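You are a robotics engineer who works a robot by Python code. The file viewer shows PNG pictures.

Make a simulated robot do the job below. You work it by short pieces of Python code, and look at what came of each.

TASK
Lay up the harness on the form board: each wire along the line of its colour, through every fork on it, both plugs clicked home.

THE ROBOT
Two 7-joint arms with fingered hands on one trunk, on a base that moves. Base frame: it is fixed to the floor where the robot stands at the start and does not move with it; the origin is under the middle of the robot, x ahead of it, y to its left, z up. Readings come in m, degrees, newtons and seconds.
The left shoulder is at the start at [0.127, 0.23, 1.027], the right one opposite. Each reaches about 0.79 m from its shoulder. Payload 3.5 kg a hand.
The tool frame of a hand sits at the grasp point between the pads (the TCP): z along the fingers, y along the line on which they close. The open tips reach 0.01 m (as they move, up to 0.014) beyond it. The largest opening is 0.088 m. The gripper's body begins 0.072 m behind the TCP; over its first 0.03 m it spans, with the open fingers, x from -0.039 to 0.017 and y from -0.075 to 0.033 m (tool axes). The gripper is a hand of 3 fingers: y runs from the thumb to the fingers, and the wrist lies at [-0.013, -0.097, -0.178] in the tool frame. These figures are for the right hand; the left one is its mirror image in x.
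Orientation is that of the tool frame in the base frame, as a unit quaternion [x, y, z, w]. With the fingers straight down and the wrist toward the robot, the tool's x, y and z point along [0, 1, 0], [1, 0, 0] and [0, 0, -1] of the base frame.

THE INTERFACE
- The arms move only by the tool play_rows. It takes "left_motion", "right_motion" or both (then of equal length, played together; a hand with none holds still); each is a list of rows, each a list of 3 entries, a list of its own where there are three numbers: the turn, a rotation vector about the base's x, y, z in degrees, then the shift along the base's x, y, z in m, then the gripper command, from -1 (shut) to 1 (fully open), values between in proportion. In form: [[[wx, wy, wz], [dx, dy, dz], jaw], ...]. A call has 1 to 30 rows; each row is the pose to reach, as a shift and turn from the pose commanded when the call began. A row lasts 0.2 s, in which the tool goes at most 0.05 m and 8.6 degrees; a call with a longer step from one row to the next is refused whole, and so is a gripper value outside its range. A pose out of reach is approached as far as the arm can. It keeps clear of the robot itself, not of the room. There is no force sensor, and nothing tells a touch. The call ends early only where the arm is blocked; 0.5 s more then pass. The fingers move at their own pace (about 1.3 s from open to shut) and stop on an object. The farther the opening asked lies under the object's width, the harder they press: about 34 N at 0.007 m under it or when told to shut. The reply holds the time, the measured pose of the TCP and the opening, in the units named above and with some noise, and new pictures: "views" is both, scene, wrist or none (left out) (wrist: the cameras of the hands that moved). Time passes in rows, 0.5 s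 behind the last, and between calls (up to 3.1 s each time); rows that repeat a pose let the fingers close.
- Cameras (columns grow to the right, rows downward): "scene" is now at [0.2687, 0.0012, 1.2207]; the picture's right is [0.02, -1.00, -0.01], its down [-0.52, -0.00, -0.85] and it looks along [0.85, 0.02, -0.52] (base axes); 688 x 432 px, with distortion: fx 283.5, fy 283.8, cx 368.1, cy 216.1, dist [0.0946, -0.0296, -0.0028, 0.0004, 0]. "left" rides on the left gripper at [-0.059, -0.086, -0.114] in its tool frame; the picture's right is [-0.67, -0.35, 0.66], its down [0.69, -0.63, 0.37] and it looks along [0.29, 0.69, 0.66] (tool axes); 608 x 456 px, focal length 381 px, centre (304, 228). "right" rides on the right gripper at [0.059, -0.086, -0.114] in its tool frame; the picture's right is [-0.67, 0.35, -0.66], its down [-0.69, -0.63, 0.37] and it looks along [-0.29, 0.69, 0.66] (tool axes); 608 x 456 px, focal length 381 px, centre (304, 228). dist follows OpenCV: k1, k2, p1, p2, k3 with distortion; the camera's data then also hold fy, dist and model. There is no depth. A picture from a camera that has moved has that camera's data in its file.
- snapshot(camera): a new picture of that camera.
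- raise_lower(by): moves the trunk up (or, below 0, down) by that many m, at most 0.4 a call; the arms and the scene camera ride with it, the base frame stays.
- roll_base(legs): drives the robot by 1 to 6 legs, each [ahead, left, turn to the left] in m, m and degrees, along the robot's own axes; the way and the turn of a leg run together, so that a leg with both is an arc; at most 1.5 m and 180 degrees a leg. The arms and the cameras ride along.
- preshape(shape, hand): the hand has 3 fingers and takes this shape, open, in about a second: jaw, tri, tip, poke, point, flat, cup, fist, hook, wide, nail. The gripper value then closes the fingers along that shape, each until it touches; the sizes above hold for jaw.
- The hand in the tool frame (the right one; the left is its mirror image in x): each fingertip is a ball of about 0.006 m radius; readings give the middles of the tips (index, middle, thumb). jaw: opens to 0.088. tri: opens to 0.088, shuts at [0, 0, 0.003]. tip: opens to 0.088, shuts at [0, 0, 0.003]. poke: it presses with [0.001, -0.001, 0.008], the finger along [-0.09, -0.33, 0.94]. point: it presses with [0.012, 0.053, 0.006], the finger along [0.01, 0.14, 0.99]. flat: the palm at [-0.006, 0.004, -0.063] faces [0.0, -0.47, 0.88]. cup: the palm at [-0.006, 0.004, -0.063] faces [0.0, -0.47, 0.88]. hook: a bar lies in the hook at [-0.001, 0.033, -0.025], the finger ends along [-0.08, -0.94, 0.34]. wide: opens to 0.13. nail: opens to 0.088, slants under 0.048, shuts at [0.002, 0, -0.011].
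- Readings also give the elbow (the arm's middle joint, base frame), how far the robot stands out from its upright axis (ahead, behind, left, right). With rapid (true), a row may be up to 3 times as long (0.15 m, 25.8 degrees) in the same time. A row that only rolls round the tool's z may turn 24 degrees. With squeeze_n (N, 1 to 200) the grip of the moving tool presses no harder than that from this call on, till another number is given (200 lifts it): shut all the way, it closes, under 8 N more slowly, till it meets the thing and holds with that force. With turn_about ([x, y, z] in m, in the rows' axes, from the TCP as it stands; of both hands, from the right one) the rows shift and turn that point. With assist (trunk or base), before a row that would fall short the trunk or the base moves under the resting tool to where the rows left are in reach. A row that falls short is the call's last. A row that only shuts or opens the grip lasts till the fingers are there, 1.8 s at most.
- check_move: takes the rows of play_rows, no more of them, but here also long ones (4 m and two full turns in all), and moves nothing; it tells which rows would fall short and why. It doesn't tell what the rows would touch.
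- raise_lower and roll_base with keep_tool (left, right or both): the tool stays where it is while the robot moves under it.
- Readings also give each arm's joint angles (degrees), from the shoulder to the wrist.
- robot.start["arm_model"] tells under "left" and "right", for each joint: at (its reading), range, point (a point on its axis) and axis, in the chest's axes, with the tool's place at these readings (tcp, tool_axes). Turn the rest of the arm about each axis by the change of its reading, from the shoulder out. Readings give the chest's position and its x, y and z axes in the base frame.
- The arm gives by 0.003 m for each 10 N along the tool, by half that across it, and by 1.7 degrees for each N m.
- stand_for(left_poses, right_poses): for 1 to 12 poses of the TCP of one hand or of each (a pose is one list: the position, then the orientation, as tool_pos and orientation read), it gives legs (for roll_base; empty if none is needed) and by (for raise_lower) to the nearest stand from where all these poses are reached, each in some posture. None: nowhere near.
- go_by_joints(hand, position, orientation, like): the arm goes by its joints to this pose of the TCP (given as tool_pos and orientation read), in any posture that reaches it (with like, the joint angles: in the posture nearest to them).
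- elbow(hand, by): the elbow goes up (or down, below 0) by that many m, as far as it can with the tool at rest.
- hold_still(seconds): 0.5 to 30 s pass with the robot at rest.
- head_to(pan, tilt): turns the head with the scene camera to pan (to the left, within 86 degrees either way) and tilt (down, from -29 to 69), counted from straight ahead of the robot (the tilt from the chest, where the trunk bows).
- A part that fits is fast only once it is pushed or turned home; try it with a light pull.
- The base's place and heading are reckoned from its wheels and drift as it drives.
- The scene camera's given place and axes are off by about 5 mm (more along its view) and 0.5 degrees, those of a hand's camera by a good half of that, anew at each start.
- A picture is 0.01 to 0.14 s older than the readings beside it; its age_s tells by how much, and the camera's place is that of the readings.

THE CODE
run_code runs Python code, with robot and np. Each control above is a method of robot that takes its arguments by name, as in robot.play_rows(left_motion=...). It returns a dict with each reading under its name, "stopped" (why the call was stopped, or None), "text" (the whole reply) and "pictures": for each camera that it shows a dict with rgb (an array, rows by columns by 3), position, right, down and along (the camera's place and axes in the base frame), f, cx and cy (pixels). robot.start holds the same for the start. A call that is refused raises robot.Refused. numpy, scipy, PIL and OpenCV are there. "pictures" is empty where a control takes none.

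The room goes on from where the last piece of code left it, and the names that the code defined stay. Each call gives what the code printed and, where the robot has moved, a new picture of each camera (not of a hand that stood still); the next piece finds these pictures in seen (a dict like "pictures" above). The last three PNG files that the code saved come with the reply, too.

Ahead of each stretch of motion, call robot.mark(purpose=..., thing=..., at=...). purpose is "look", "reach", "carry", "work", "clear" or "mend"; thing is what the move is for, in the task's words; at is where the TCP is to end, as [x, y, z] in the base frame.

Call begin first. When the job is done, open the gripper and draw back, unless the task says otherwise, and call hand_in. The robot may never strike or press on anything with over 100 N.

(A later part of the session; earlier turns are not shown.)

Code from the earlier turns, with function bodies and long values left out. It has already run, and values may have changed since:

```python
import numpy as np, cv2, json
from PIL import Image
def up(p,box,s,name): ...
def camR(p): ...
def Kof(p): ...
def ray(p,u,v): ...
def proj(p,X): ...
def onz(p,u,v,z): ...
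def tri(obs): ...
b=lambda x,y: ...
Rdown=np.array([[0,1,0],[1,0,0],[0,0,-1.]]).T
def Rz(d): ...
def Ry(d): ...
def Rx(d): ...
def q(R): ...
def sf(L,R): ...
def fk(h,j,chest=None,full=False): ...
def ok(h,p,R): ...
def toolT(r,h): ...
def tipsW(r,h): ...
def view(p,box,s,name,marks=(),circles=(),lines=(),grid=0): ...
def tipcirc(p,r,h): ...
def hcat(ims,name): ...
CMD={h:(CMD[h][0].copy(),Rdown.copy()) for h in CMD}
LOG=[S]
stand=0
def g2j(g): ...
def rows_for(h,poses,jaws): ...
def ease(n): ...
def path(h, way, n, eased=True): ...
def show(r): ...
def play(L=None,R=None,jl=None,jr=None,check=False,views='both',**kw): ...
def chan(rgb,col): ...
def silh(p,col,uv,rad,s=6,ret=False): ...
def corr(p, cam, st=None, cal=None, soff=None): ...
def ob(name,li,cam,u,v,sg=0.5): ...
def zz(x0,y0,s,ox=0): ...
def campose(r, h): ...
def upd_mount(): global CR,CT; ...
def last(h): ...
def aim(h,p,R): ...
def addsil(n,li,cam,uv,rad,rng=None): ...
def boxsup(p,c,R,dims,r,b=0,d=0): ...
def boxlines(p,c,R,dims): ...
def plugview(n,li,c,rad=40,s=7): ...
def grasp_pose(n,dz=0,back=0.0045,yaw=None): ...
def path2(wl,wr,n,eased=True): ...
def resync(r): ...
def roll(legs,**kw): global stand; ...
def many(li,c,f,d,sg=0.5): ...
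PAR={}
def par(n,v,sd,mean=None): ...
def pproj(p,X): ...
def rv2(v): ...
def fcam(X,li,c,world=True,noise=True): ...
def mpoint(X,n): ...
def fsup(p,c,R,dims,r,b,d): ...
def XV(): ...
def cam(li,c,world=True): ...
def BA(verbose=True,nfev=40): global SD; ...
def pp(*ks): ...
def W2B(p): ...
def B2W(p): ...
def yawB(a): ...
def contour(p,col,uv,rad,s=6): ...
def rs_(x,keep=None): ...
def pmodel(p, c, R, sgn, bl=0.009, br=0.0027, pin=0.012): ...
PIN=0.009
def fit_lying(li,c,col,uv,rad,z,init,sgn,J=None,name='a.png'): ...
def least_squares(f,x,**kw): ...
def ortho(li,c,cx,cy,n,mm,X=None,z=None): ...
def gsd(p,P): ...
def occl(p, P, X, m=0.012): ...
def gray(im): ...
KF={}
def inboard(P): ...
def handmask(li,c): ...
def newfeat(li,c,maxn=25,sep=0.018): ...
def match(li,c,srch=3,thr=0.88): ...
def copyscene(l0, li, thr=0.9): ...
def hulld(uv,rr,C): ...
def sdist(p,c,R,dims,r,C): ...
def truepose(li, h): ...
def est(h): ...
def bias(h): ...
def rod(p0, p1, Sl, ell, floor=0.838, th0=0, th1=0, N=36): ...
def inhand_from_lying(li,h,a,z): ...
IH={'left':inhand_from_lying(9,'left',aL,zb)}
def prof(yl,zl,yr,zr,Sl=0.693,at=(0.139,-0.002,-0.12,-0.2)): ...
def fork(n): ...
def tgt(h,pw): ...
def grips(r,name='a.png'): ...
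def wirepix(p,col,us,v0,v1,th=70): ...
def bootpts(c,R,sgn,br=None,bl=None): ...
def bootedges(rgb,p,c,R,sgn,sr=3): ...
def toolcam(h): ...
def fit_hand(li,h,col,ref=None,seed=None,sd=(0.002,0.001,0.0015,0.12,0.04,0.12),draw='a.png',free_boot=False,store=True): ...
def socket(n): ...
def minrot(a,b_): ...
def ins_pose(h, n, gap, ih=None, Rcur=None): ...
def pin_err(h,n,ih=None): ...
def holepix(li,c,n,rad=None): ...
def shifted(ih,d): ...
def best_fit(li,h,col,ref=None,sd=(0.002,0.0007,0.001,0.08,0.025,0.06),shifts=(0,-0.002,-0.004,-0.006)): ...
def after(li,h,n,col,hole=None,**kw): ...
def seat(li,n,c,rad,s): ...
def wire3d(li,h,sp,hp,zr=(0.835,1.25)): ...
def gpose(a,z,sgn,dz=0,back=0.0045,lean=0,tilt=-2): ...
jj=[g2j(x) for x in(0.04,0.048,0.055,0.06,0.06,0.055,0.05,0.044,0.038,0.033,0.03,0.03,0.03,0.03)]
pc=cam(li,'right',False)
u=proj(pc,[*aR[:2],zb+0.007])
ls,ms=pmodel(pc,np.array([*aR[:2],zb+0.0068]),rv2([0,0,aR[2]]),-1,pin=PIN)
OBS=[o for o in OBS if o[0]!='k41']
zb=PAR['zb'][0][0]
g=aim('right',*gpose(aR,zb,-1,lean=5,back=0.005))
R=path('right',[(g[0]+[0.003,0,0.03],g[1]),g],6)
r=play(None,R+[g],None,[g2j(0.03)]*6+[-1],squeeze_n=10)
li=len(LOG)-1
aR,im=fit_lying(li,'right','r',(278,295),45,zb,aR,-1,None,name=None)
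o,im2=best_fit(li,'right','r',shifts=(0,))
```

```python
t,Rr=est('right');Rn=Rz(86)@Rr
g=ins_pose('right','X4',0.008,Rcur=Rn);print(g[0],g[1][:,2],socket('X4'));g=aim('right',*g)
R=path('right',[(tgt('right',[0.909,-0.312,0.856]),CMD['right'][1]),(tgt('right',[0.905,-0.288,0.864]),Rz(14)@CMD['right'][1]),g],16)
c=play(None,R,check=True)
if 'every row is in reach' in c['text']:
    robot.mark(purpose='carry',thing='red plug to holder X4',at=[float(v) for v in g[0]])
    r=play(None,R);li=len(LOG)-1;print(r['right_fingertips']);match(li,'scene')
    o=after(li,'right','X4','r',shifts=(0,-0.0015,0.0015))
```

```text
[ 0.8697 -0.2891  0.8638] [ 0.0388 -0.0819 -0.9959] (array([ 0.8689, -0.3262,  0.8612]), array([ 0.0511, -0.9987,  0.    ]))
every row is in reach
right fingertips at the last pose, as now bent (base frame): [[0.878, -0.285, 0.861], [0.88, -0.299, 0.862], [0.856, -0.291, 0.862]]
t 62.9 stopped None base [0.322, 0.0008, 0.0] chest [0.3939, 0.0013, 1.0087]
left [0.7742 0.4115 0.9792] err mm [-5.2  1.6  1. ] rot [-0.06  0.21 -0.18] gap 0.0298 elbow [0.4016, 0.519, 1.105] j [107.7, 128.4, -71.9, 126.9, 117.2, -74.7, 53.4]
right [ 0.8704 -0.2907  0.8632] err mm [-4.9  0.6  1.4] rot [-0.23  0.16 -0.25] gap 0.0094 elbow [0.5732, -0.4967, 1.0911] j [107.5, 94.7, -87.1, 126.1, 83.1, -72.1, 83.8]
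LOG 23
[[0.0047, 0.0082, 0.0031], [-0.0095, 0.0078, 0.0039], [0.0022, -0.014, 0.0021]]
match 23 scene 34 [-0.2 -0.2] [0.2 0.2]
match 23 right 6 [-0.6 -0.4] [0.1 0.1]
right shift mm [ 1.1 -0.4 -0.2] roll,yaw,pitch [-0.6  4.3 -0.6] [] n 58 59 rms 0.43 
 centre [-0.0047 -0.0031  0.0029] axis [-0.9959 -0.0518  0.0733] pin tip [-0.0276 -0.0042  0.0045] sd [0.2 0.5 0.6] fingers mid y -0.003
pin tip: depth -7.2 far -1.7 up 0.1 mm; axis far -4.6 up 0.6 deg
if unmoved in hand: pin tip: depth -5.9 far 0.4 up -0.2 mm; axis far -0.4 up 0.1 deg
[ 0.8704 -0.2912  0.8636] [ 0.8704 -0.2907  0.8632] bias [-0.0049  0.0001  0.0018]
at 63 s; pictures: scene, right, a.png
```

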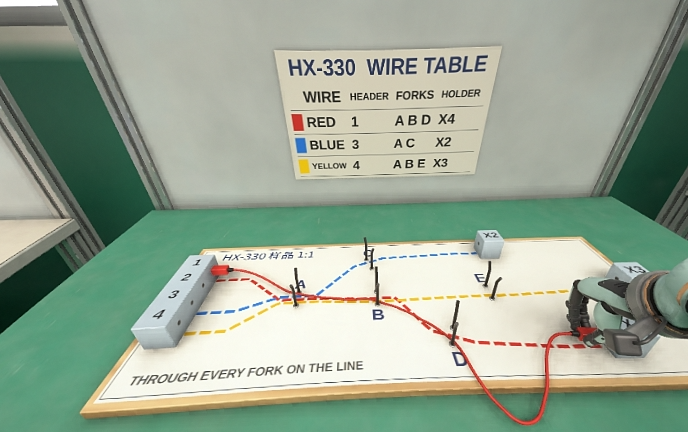

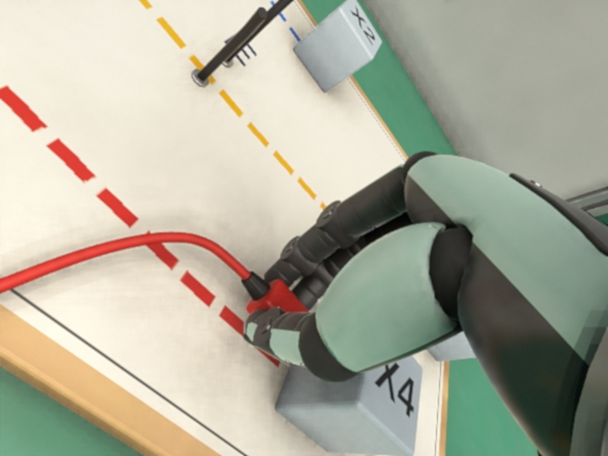

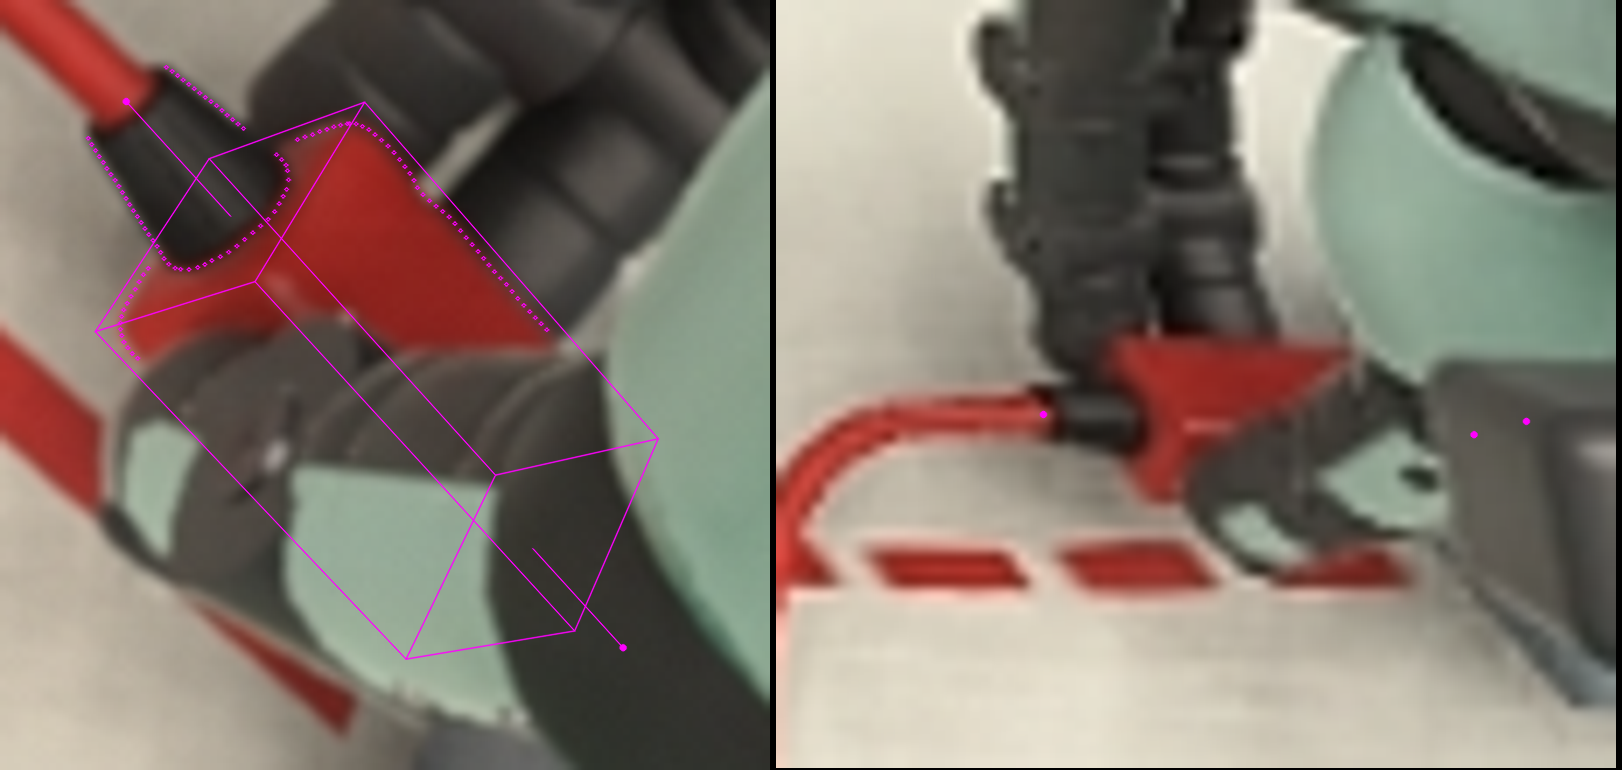

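```python
IH['right']=o
robot.mark(purpose='work',thing='red plug into holder X4',at=[float(v) for v in ins_pose('right','X4',-PIN)[0]])
R=[aim('right',*ins_pose('right','X4',d)) for d in(0.005,0.002,-0.001,-0.003)]
r=play(None,R);li=len(LOG)-1;print(r['right_fingertips'])
o=after(li,'right','X4','r',shifts=(0,-0.0015,-0.003))
```

```text
t 64.1 stopped None base [0.322, 0.0008, 0.0] chest [0.394, 0.0019, 1.0073]
left [0.7741 0.4121 0.979 ] err mm [-5.3  2.2  0.8] rot [-0.23  0.21 -0.18] gap 0.0298 elbow [0.4016, 0.519, 1.105] j [107.7, 128.4, -71.9, 126.9, 117.2, -74.7, 53.4]
right [ 0.8705 -0.2985  0.8638] err mm [-4.7  2.7  1.8] rot [0.09 0.36 0.16] gap 0.0087 elbow [0.562, -0.5059, 1.0926] j [106.0, 97.5, -86.5, 124.9, 84.4, -65.2, 73.1]
LOG 24
[[0.0047, 0.0082, 0.0031], [-0.0093, 0.0073, 0.0028], [0.0014, -0.0139, 0.0023]]
match 24 right 6 [-0.6 -1. ] [0.1 0.3]
right shift mm [-1.2 -0.1 -0.1] roll,yaw,pitch [ 0.5  1.  -1. ] [] n 59 58 rms 0.3 
 centre [-0.0044 -0.0032  0.0027] axis [-0.9959 -0.07    0.0553] pin tip [-0.0273 -0.0048  0.004 ] sd [0.2 0.5 0.6] fingers mid y -0.0031
pin tip: depth 1.5 far -0.5 up 1.0 mm; axis far -0.7 up 0.7 deg
if unmoved in hand: pin tip: depth 1.7 far 0.1 up 0.5 mm; axis far 0.4 up -0.3 deg
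[ 0.8701 -0.2999  0.8645] [ 0.8705 -0.2985  0.8638] bias [-0.0051  0.0013  0.0025]
at 64 s; pictures: scene, right, a.png
```

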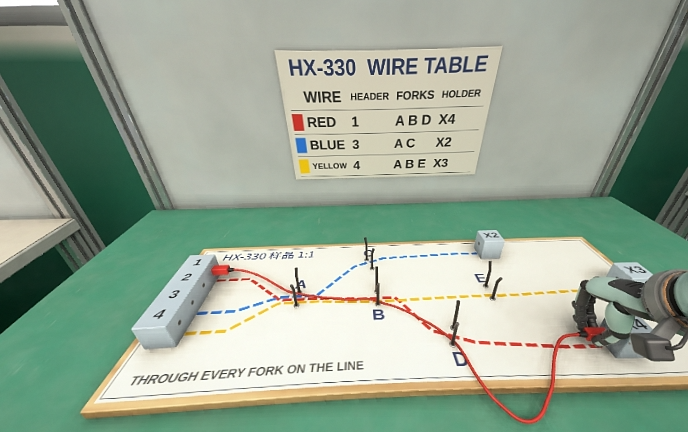

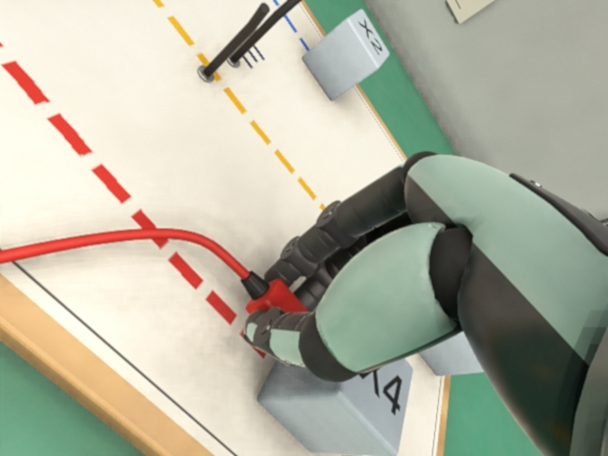

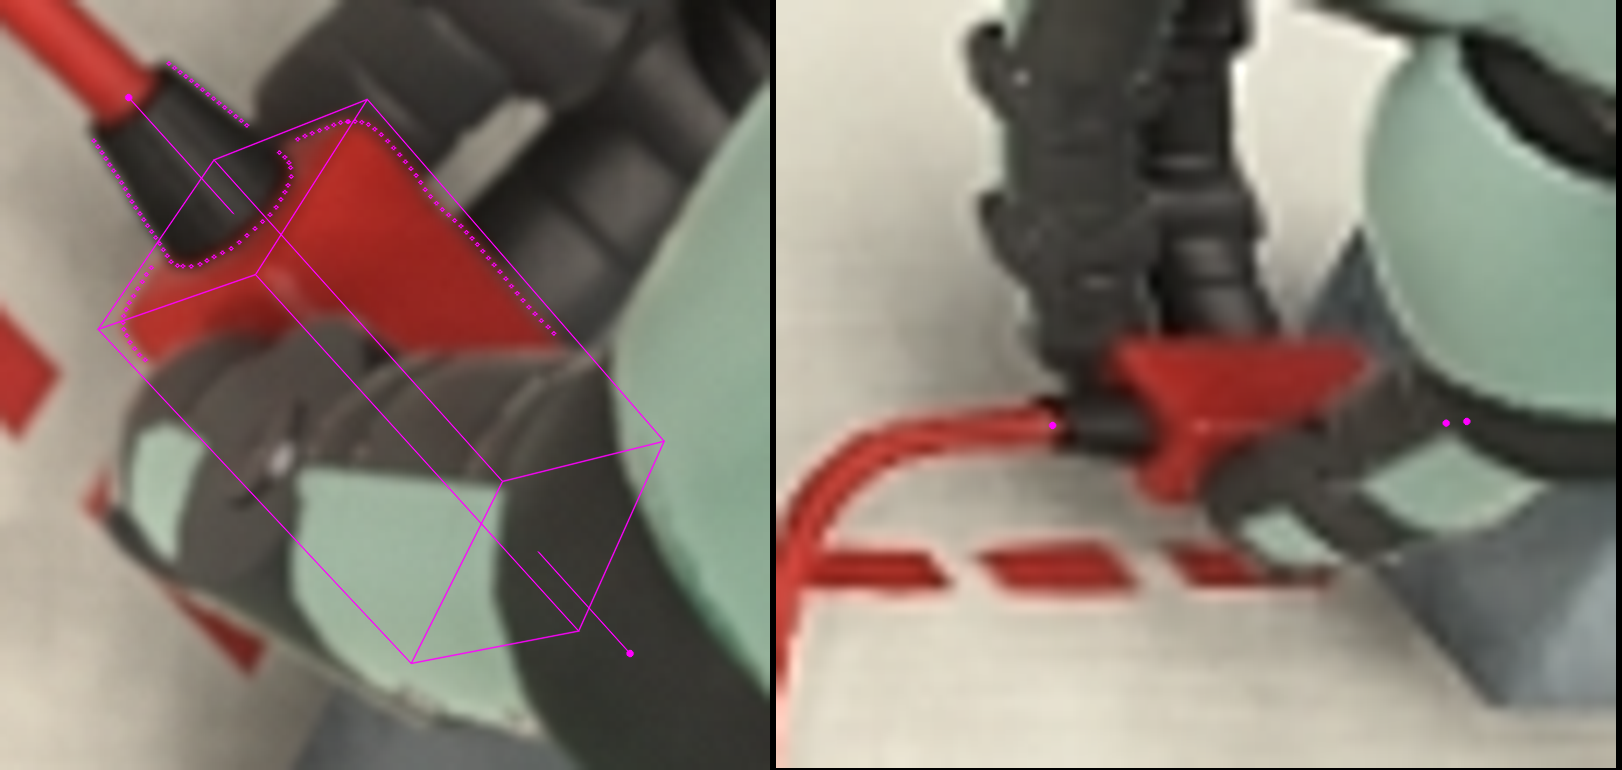

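```python
P,ax=socket('X4');t,Rr=CMD['right'];t=t+[0.0002,0,-0.0006]
R=[(t+ax*d,Rr) for d in(0.001,0.004,0.007,0.010,0.012)]
r=play(None,R,None,-1,squeeze_n=20);li=len(LOG)-1;print(r['right_fingertips'])
o=after(li,'right','X4','r',shifts=(0,-0.002,-0.004))
```

```text
t 65.4 stopped None base [0.322, 0.0009, 0.0] chest [0.3923, 0.0011, 1.0085]
left [0.7734 0.411  0.9776] err mm [-6.   1.1 -0.6] rot [-0.23  0.21 -0.18] gap 0.0298 elbow [0.4019, 0.5178, 1.105] j [107.7, 128.4, -71.8, 126.9, 117.2, -74.7, 53.5]
right [ 0.8708 -0.3095  0.8642] err mm [-5.2  3.7  2.8] rot [0.25 0.36 0.  ] gap 0.0064 elbow [0.5508, -0.5064, 1.0945] j [105.2, 98.9, -86.4, 124.1, 84.8, -63.4, 70.4]
LOG 25
[[0.008, 0.0065, 0.0022], [-0.011, 0.007, 0.0024], [0.0037, -0.0127, 0.0017]]
match 25 right 7 [-0.1 -0.2] [0.2 0.1]
right shift mm [ 1.4 -0.1 -0.3] roll,yaw,pitch [ 1.5 -0.4 -2. ] [] n 62 61 rms 0.35 
 centre [-0.0013 -0.0032  0.0026] axis [-0.9981 -0.0469  0.0364] pin tip [-0.0242 -0.0042  0.0034] sd [0.2 0.5 0.6] fingers mid y -0.003
pin tip: depth 8.5 far -0.1 up 0.7 mm; axis far 0.6 up 1.8 deg
if unmoved in hand: pin tip: depth 11.9 far 0.1 up -0.2 mm; axis far 0.3 up -0.3 deg
[ 0.8708 -0.3101  0.8638] [ 0.8708 -0.3095  0.8642] bias [-0.0052  0.0031  0.0024]
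at 65 s; pictures: scene, right, a.png
```

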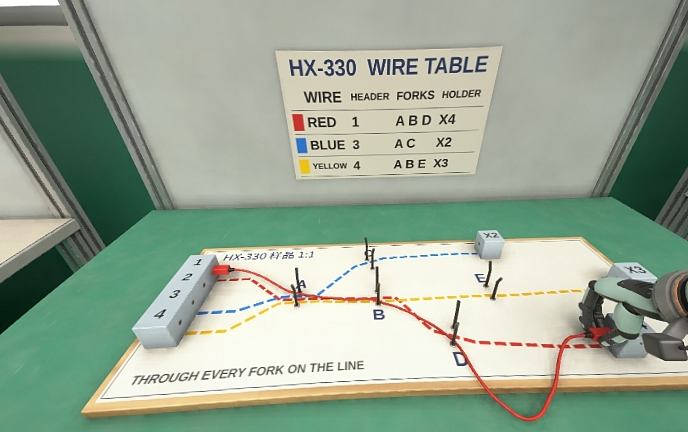

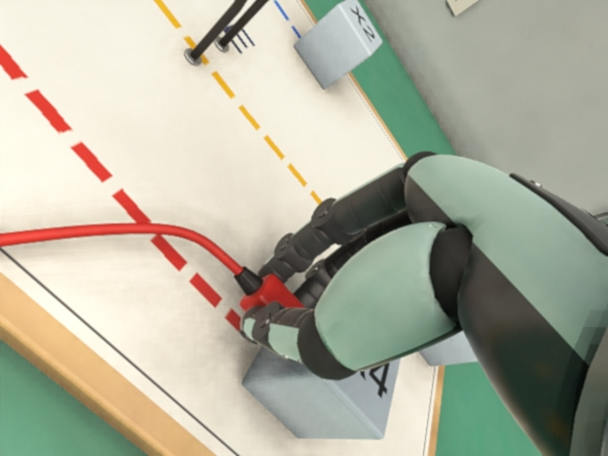

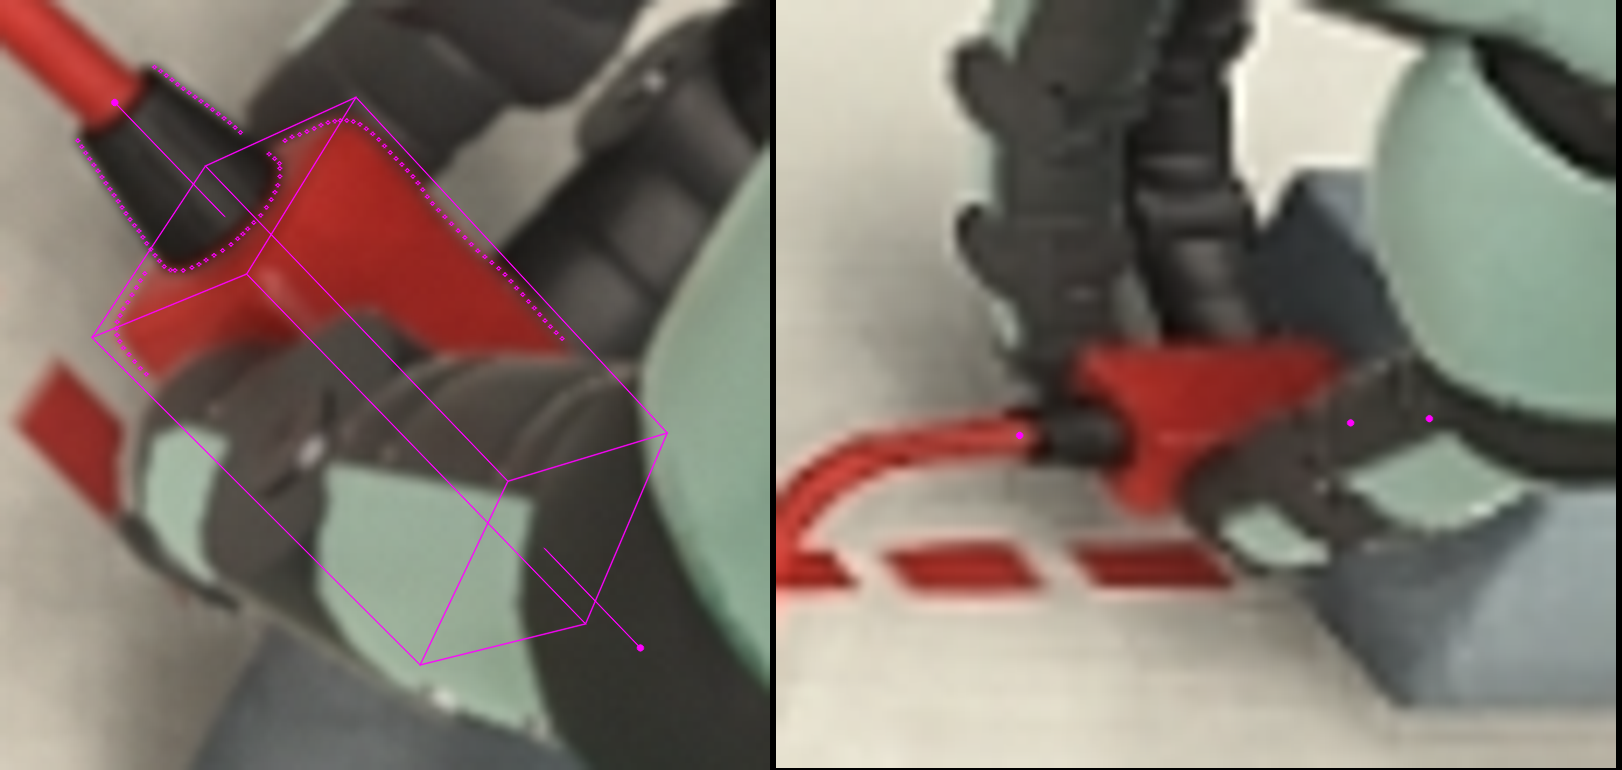

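```python
IH['right']=o
t,Rr=CMD['right']
R=[(t+ax*d,Rr) for d in(0.002,0.002,-0.002,-0.005,-0.007)]
r=play(None,R,None,-1);li=len(LOG)-1;print(r['right_fingertips'])
o=after(li,'right','X4','r',shifts=(0.004,0.002,0))
```

```text
t 66.8 stopped None base [0.322, 0.0007, -0.1] chest [0.3936, 0.0023, 1.0089]
left [0.7742 0.4109 0.9782] err mm [-5.2  1.   0. ] rot [-0.06  0.21 -0.18] gap 0.0298 elbow [0.4019, 0.5178, 1.105] j [107.7, 128.4, -71.9, 126.8, 117.2, -74.7, 53.4]
right [ 0.8702 -0.3055  0.8642] err mm [-5.4  0.7  2.8] rot [0.01 0.27 0.  ] gap 0.0059 elbow [0.5549, -0.5077, 1.0916] j [105.4, 98.3, -86.2, 124.5, 84.6, -64.5, 71.8]
LOG 26
[[0.0032, 0.0068, 0.0028], [-0.011, 0.007, 0.0024], [0.0001, -0.0141, 0.0014]]
match 26 right 7 [-0.2  0. ] [0.6 0.3]
right shift mm [-0.9 -0.4 -0.4] roll,yaw,pitch [-0.9 -0.6 -0.4] [] n 61 63 rms 0.32 
 centre [-0.0042 -0.0036  0.0022] axis [-0.9988 -0.0354  0.031 ] pin tip [-0.0272 -0.0044  0.0029] sd [0.2 0.5 0.6] fingers mid y -0.0036
pin tip: depth 8.2 far -0.6 up 1.2 mm; axis far 1.0 up 2.2 deg
if unmoved in hand: pin tip: depth 5.3 far -0.6 up 0.5 mm; axis far 0.4 up 1.9 deg
[ 0.8702 -0.307   0.8635] [ 0.8702 -0.3055  0.8642] bias [-0.0054 -0.0008  0.0021]
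at 67 s; pictures: scene, right, a.png
```

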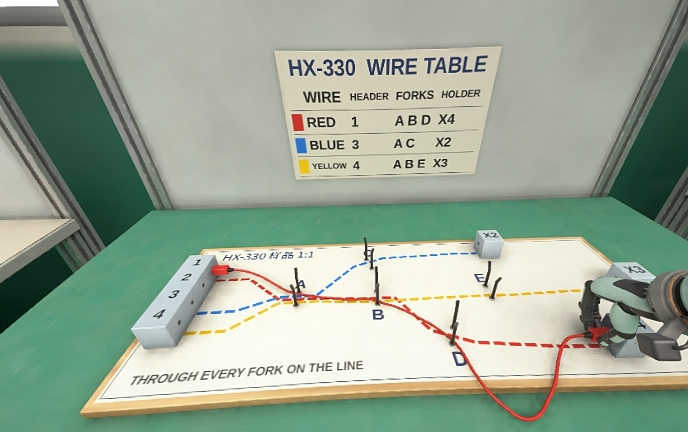

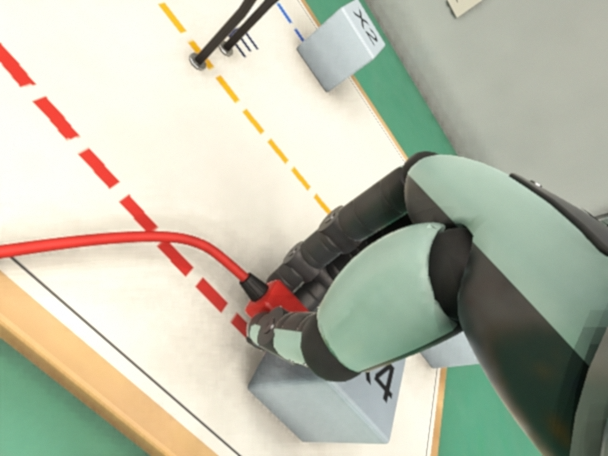

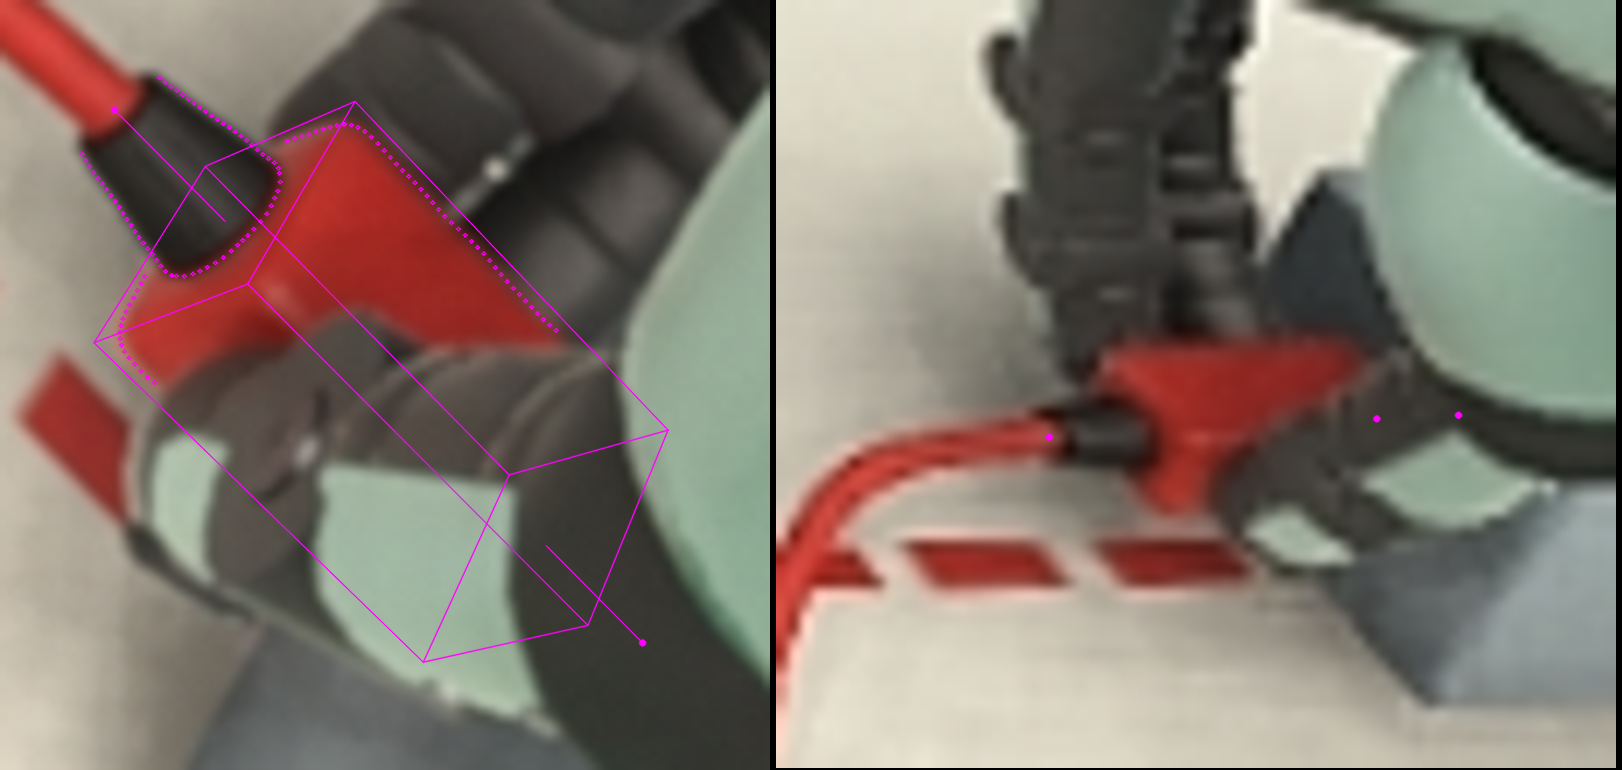

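```python
IH['right']=o
t,Rr=CMD['right']
r=play(None,[(t-ax*0.0025,Rr)],None,-1);li=len(LOG)-1;print(r['right_fingertips'])
o=after(li,'right','X4','r',shifts=(0.003,0.0015,0))
```

```text
t 67.5 stopped None base [0.322, 0.0008, 0.0] chest [0.3933, 0.0005, 1.0083]
left [0.7735 0.4101 0.9804] err mm [-5.9  0.2  2.2] rot [-0.06  0.21 -0.18] gap 0.0298 elbow [0.4019, 0.5178, 1.105] j [107.7, 128.4, -71.9, 126.9, 117.2, -74.7, 53.4]
right [ 0.8698 -0.3052  0.8636] err mm [-5.7 -1.5  2.2] rot [ 0.02  0.26 -0.16] gap 0.0058 elbow [0.5573, -0.505, 1.0903] j [105.3, 98.0, -86.1, 124.7, 84.3, -64.9, 72.5]
LOG 27
[[0.0032, 0.0068, 0.0028], [-0.011, 0.007, 0.0024], [-0.0015, -0.0129, 0.0023]]
match 27 right 7 [-0.5 -0.2] [0.1 0.1]
right shift mm [ 0.2  0.  -0.2] roll,yaw,pitch [ 0.9 -0.1 -0.7] [] n 60 64 rms 0.28 
 centre [-0.0055 -0.0035  0.002 ] axis [-0.9991 -0.0348  0.019 ] pin tip [-0.0284 -0.0043  0.0025] sd [0.2 0.5 0.6] fingers mid y -0.003
pin tip: depth 8.1 far -0.7 up 1.4 mm; axis far 1.0 up 3.0 deg
if unmoved in hand: pin tip: depth 6.8 far -0.8 up 0.8 mm; axis far 0.9 up 2.3 deg
[ 0.87   -0.3056  0.863 ] [ 0.8698 -0.3052  0.8636] bias [-0.0055 -0.0019  0.0016]
at 68 s; pictures: scene, a.png
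```

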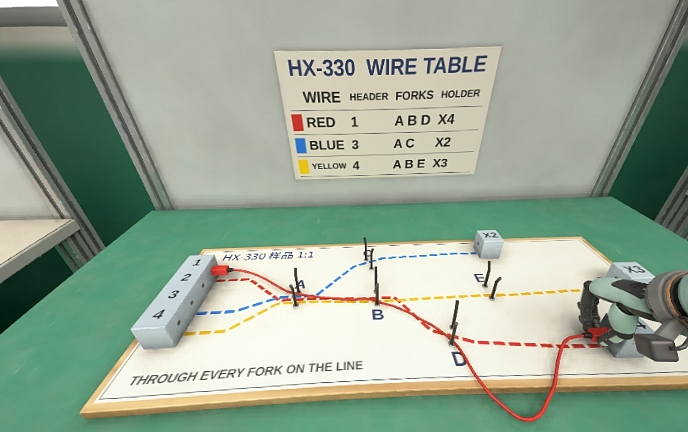

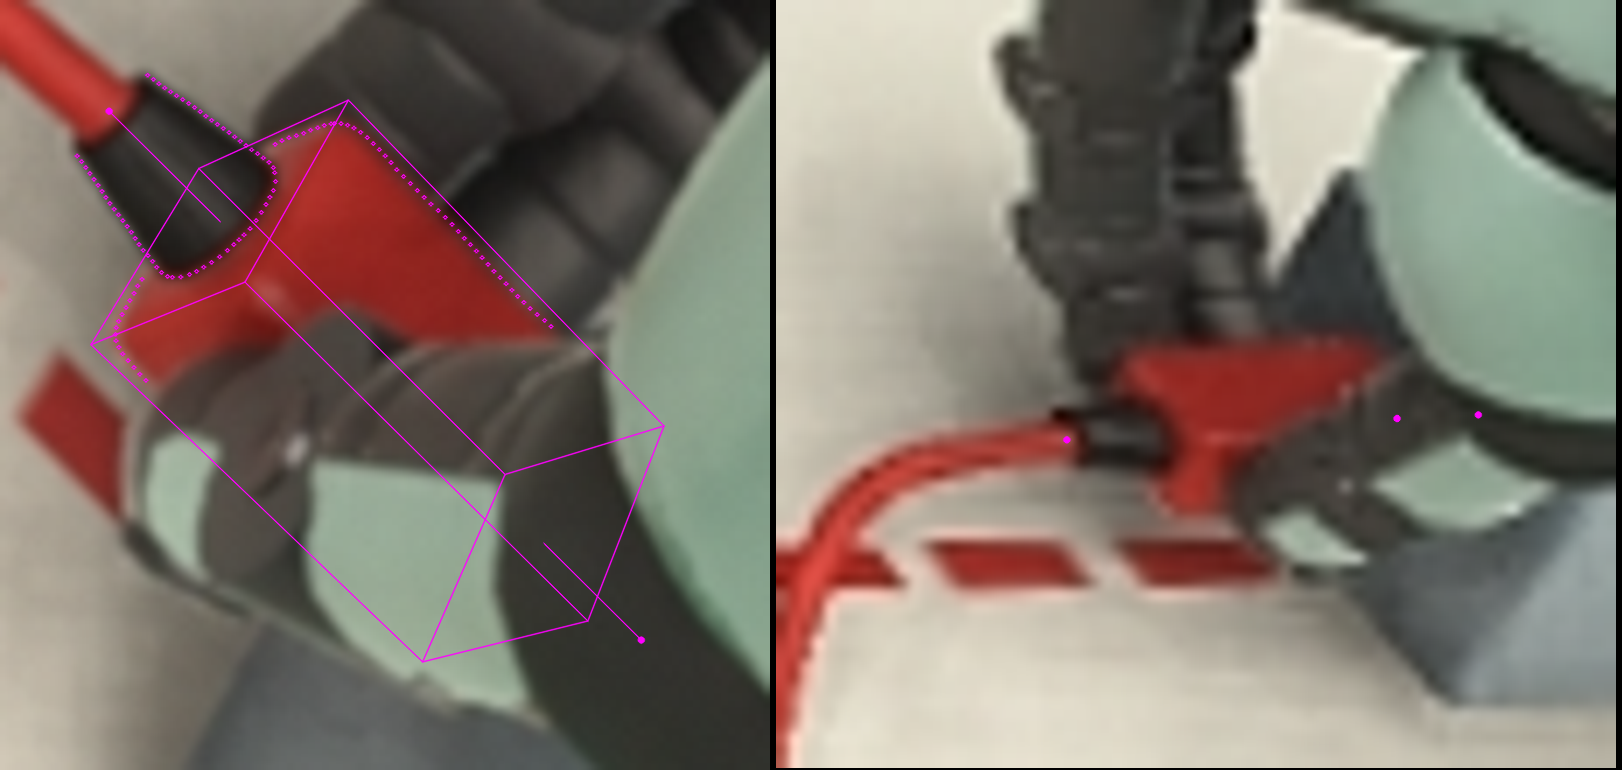

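```python
t,Rr=CMD['right'];t=t+ax*0.002
robot.mark(purpose='clear',thing='red plug in holder X4',at=[0.86,-0.27,0.93])
R=[(t,Rr),(t+[0,0.002,0.008],Rr),(t+[-0.001,0.01,0.025],Rr),(t+[-0.002,0.025,0.048],Rr),(t+[-0.002,0.04,0.066],Rr)]
r=play(None,R,None,g2j(0.03));li=len(LOG)-1;print(r['right_fingertips'])
match(li,'right');match(li,'scene');copyscene(6,li);BA(False)
hcat(seat(li,'X4','right',55,7),'a.png');hcat(seat(li,'X4','scene',25,14),'b.png')
def top(li,name='c.png',mm=0.6,z=None):
    im,m=ortho(li,'scene',0.945,-0.055,int(820/mm),mm,z=z);n=im.shape[0];h=int(210/mm);im=im[n//2-h:n//2+h].copy();Image.fromarray(im).save(name);return im
top(li);
```

```text
t 69.0 stopped None base [0.3221, 0.0008, 0.0] chest [0.3937, 0.0006, 1.0074]
left [0.7748 0.4121 0.9785] err mm [-4.6  2.2  0.3] rot [-0.23  0.21 -0.18] gap 0.0298 elbow [0.3992, 0.5149, 1.1036] j [107.9, 128.5, -71.5, 126.8, 117.6, -75.1, 53.4]
right [ 0.8676 -0.2652  0.929 ] err mm [-6.   0.5  1.6] rot [0.18 0.28 0.01] gap 0.0277 elbow [0.5706, -0.49, 1.1099] j [118.2, 94.3, -85.5, 124.3, 97.7, -77.3, 76.7]
LOG 28
[[0.0052, 0.021, 0.004], [-0.01, 0.0204, 0.0026], [0.0003, -0.022, 0.0028]]
match 28 right 9 [ 0.9 -0.1] [0.5 0.6]
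match 28 scene 34 [-0.1 -0.2] [0.1 0.2]
copied 32
at 69 s; pictures: scene, right, a.png, b.png, c.png
```

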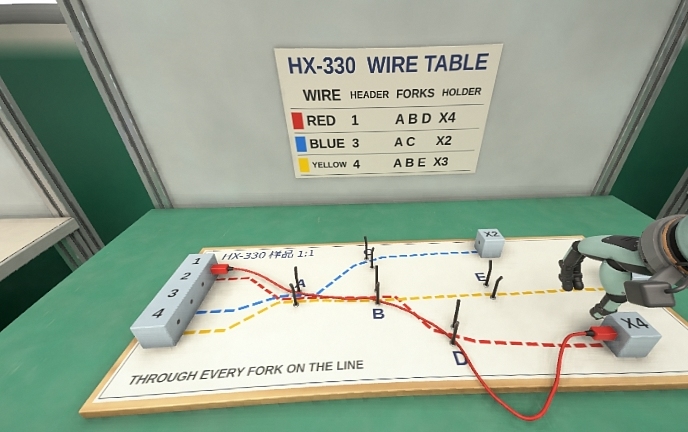

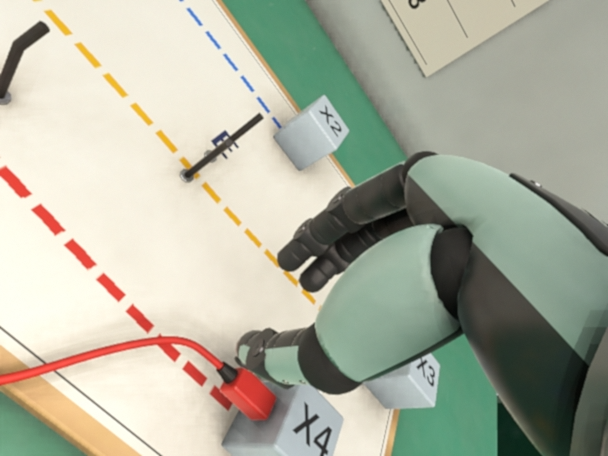

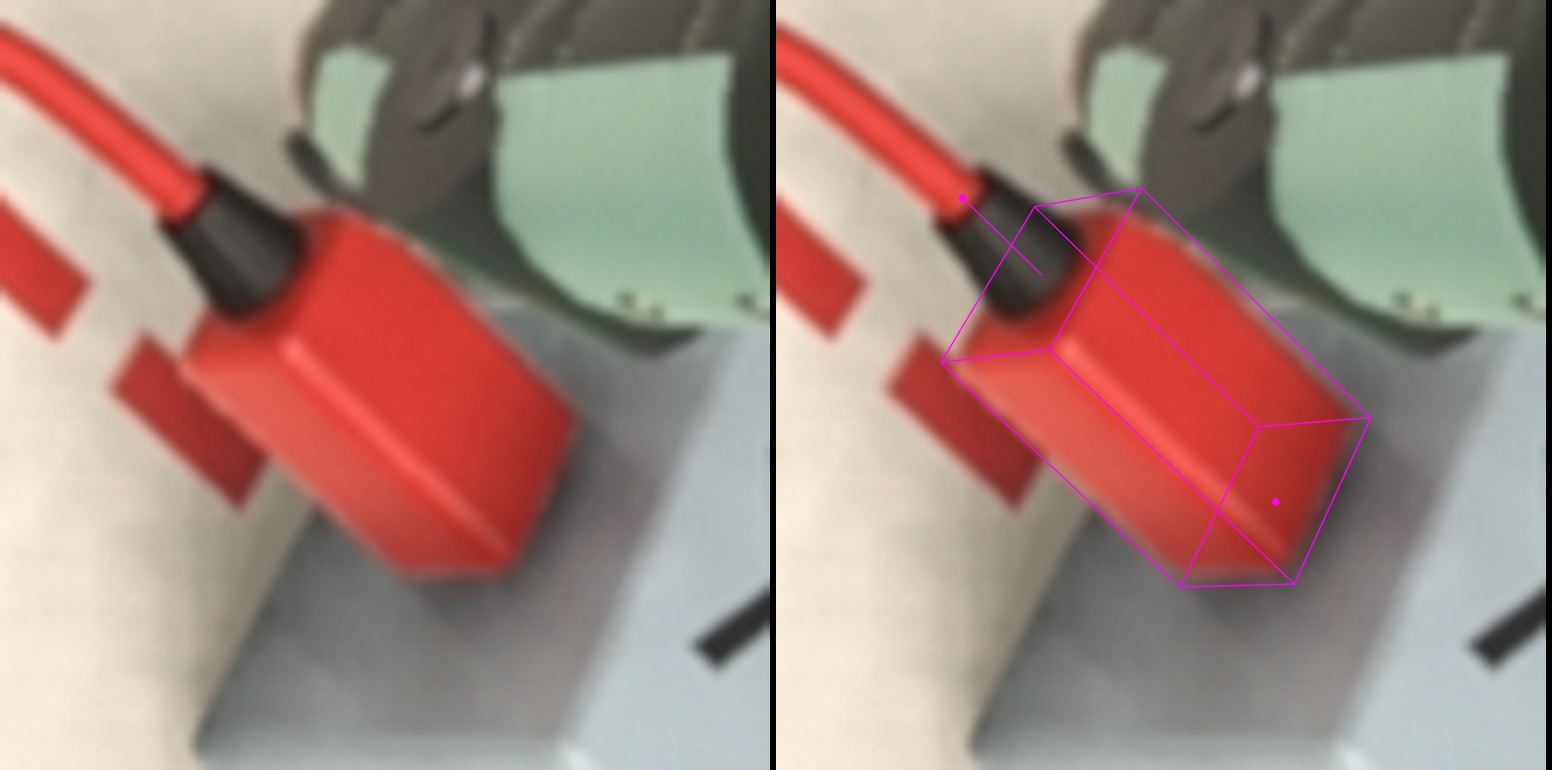

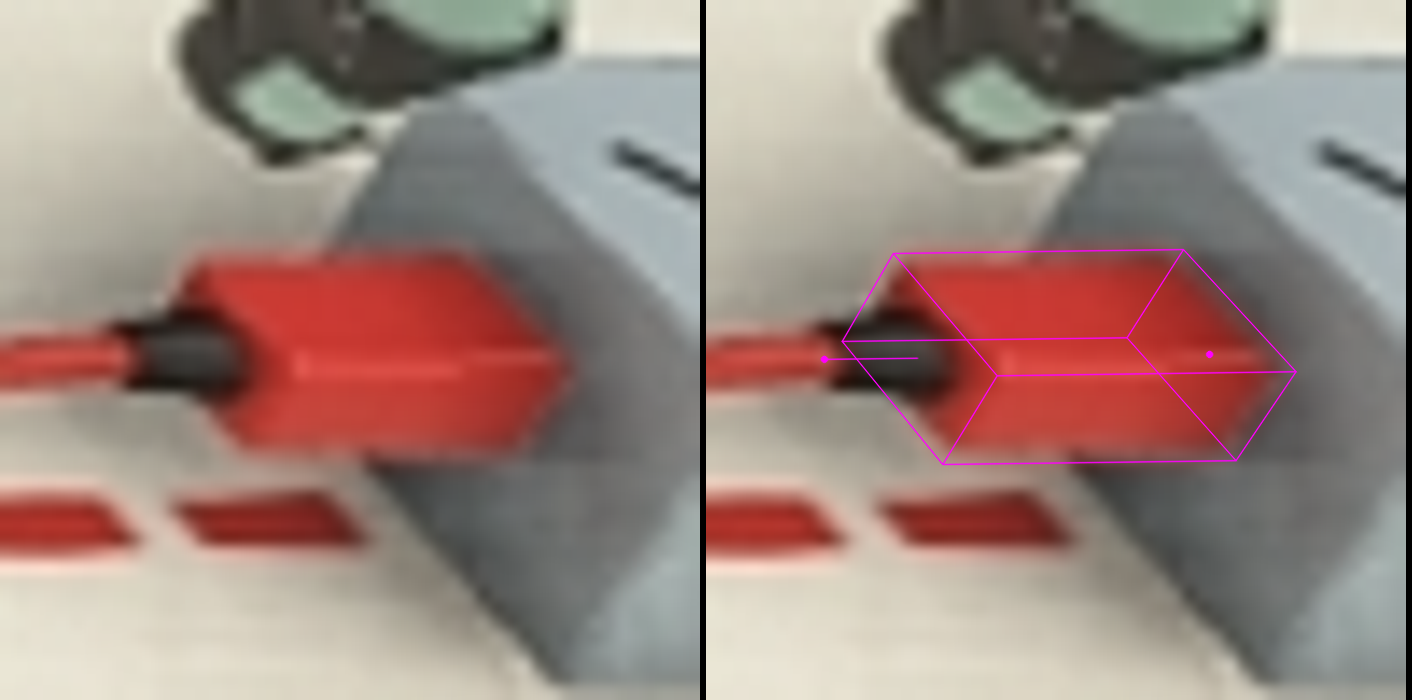

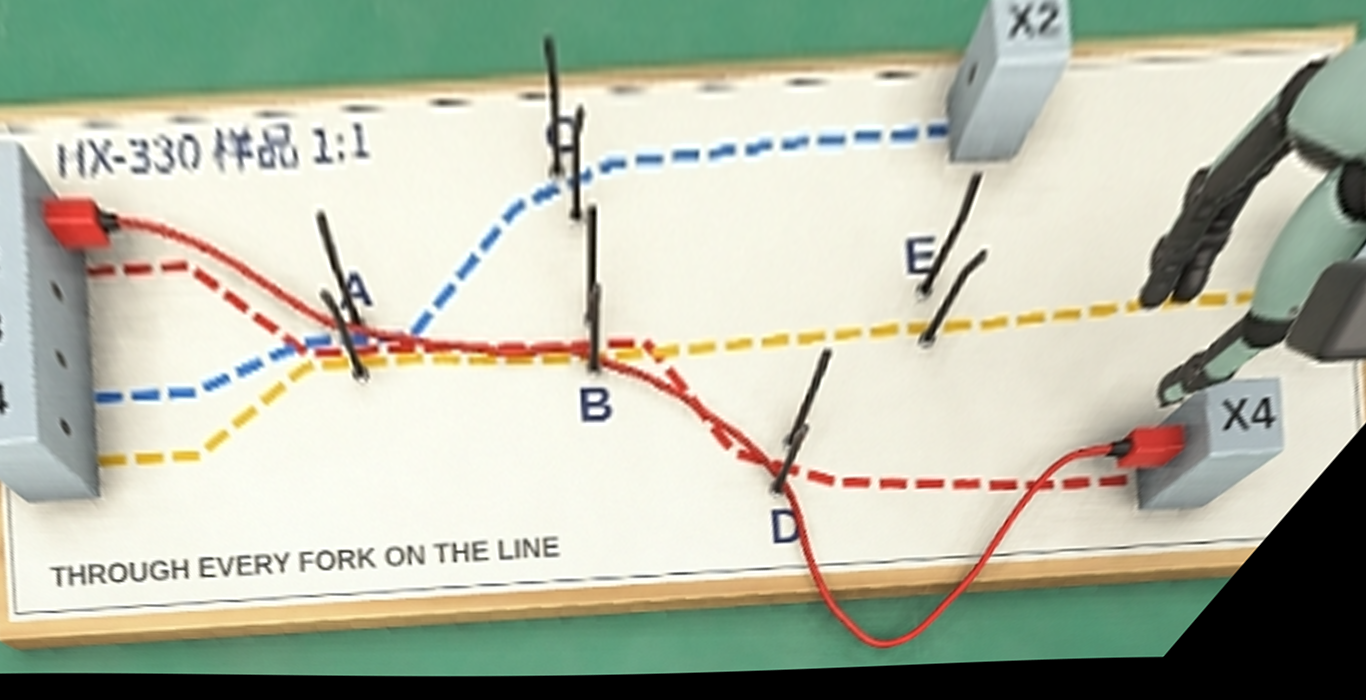

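```python
for d in(0.10,0.12,0.14):
    print(d,[ok(h,W2B([*PAR['pl'+n][0][:2],0.833])+[d,0,0],Rz(3.5)@Ry(-2)@Rdown)[0] for h,n in(('left','bL'),('right','bR'))])
robot.mark(purpose='reach',thing='both plugs of the blue wire',at=[0.669,-0.198,0.833])
r=roll([[-0.125,0,0]]);li=len(LOG)-1
par(f'st{stand}',PAR[f'st{stand-1}'][0],0.03)
def relocate(li):
    match(li,'scene',srch=9,thr=0.85);BA(False)
    OBS[:]=[o for o in OBS if o[1]!=li]
    for c in('scene','left','right'): match(li,c)
    BA();pp(f'st{stand}')
relocate(li)
```

```text
0.1 [True, True]
0.12 [True, True]
0.14 [True, True]
t 70.6 stopped None base [0.1967, 0.0027, -0.1] chest [0.2701, -0.0, 1.0068]
left [0.6481 0.411  0.9801] err mm [-6.7  0.   1.9] rot [-0.06  0.05 -0.08] gap 0.0298 elbow [0.2768, 0.5152, 1.105] j [107.9, 128.6, -71.6, 126.9, 117.6, -75.0, 53.4]
right [ 0.7451 -0.2652  0.9306] err mm [-2.7 -0.4  3.2] rot [0.1  0.2  0.27] gap 0.0286 elbow [0.45, -0.4934, 1.1128] j [118.1, 94.3, -85.4, 124.3, 97.6, -77.2, 76.7]
LOG 29 [0.598, 0.242, 0.589, 0.564]
match 29 scene 14 [ 0.3 -0.8] [0.2 0.3]
match 29 scene 13 [-0.  0.] [0.1 0.3]
match 29 left 10 [ 2.  -0.9] [0.3 0.2]
match 29 right 11 [-0.4 -0.2] [0.1 0.2]
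cost 277.5 n 3425 it 3
[(('Ant', 8, 'left'), 2.2), (('sil', 'rL', 0, 'scene'), 2.6), (('sil', 'rL', 1, 'left'), 2.3), (('sil', 'rR', 2, 'right'), 3.3), (('sil', 'rL', 2, 'left'), 3.2), (('prior', 'v15left'), 2.8), (('prior', 'v19right'), 2.6), (('prior', 'v26right'), 2.4)]
st2 [-0.0029 -0.0027  0.0038] sd [0.0005 0.0011 0.0012]
at 71 s; pictures: scene, right, left
```

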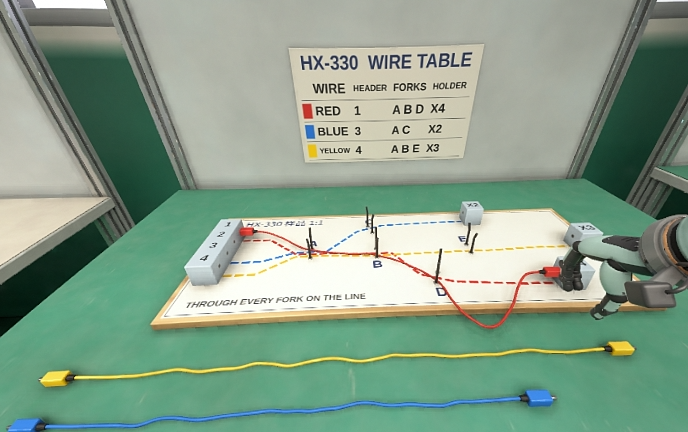

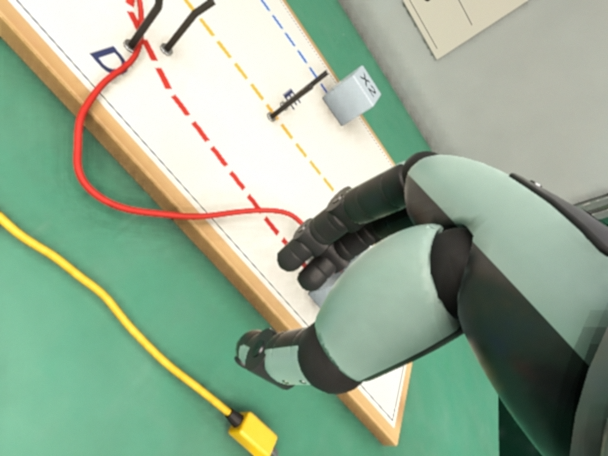

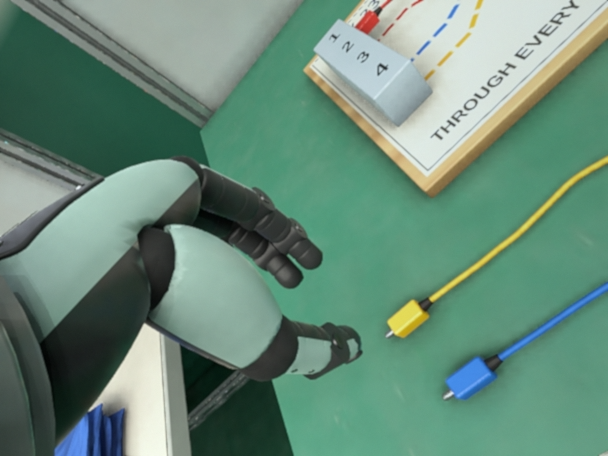

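```python
zt=PAR['zt'][0][0];print(zt)
def plB(n):
    a=PAR['pl'+n][0];return np.r_[W2B([a[0],a[1],0])[:2],np.radians(yawB(np.degrees(a[2])))]
print(plB('bL'),plB('bR'))
aL,i1=fit_lying(29,'left','b',(471,378),45,zt,plB('bL'),1,None,name=None)
aR,i2=fit_lying(29,'scene','b',(539,397),20,zt,plB('bR'),-1,None,name=None)
hcat([i1,i2],'a.png')
aR=(aR+plB('bR'))/2;aR[2]=np.radians(3.3)
gl=aim('left',*gpose(aL,zt,1,dz=0.025));gr=aim('right',*gpose(aR,zt,-1,dz=0.025))
L,R=path2([(gl[0]+[0.002,0,0.04],gl[1]),gl],[(gr[0]+[0.008,-0.008,0.04],gr[1]),gr],8)
c=play(L,R,check=True)
if 'every row is in reach' in c['text']:
    r=play(L,R);li=len(LOG)-1
```

```text
0.822964301186744
[0.6375 0.4124 0.063 ] [ 0.673  -0.202   0.0591]
plug [0.6379 0.4121] yaw 3.2 n 107 rms 0.38
plug [ 0.6727 -0.2017] yaw 2.6 n 63 rms 0.26
every row is in reach
left fingertips at the last pose, as now bent (base frame): [[0.66, 0.403, 0.854], [0.659, 0.417, 0.854], [0.616, 0.406, 0.852]]
right fingertips at the last pose, as now bent (base frame): [[0.694, -0.19, 0.853], [0.695, -0.204, 0.854], [0.652, -0.197, 0.853]]
t 72.7 stopped None base [0.197, 0.0027, -0.1] chest [0.2721, 0.0008, 1.0063]
left [0.6385 0.4067 0.8564] err mm [-4.3 -1.1  1.2] rot [-0.35  0.34  0.08] gap 0.0298 elbow [0.272, 0.5174, 1.1055] j [99.5, 130.3, -89.8, 137.0, 86.5, -49.8, 58.6]
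right [ 0.6726 -0.1956  0.8556] err mm [-3.6  0.   1.4] rot [0.06 0.42 0.16] gap 0.0286 elbow [0.4847, -0.4783, 1.0977] j [112.3, 88.1, -87.9, 143.7, 82.3, -82.9, 110.6]
LOG 30
at 73 s; pictures: scene, right, left, a.png
```

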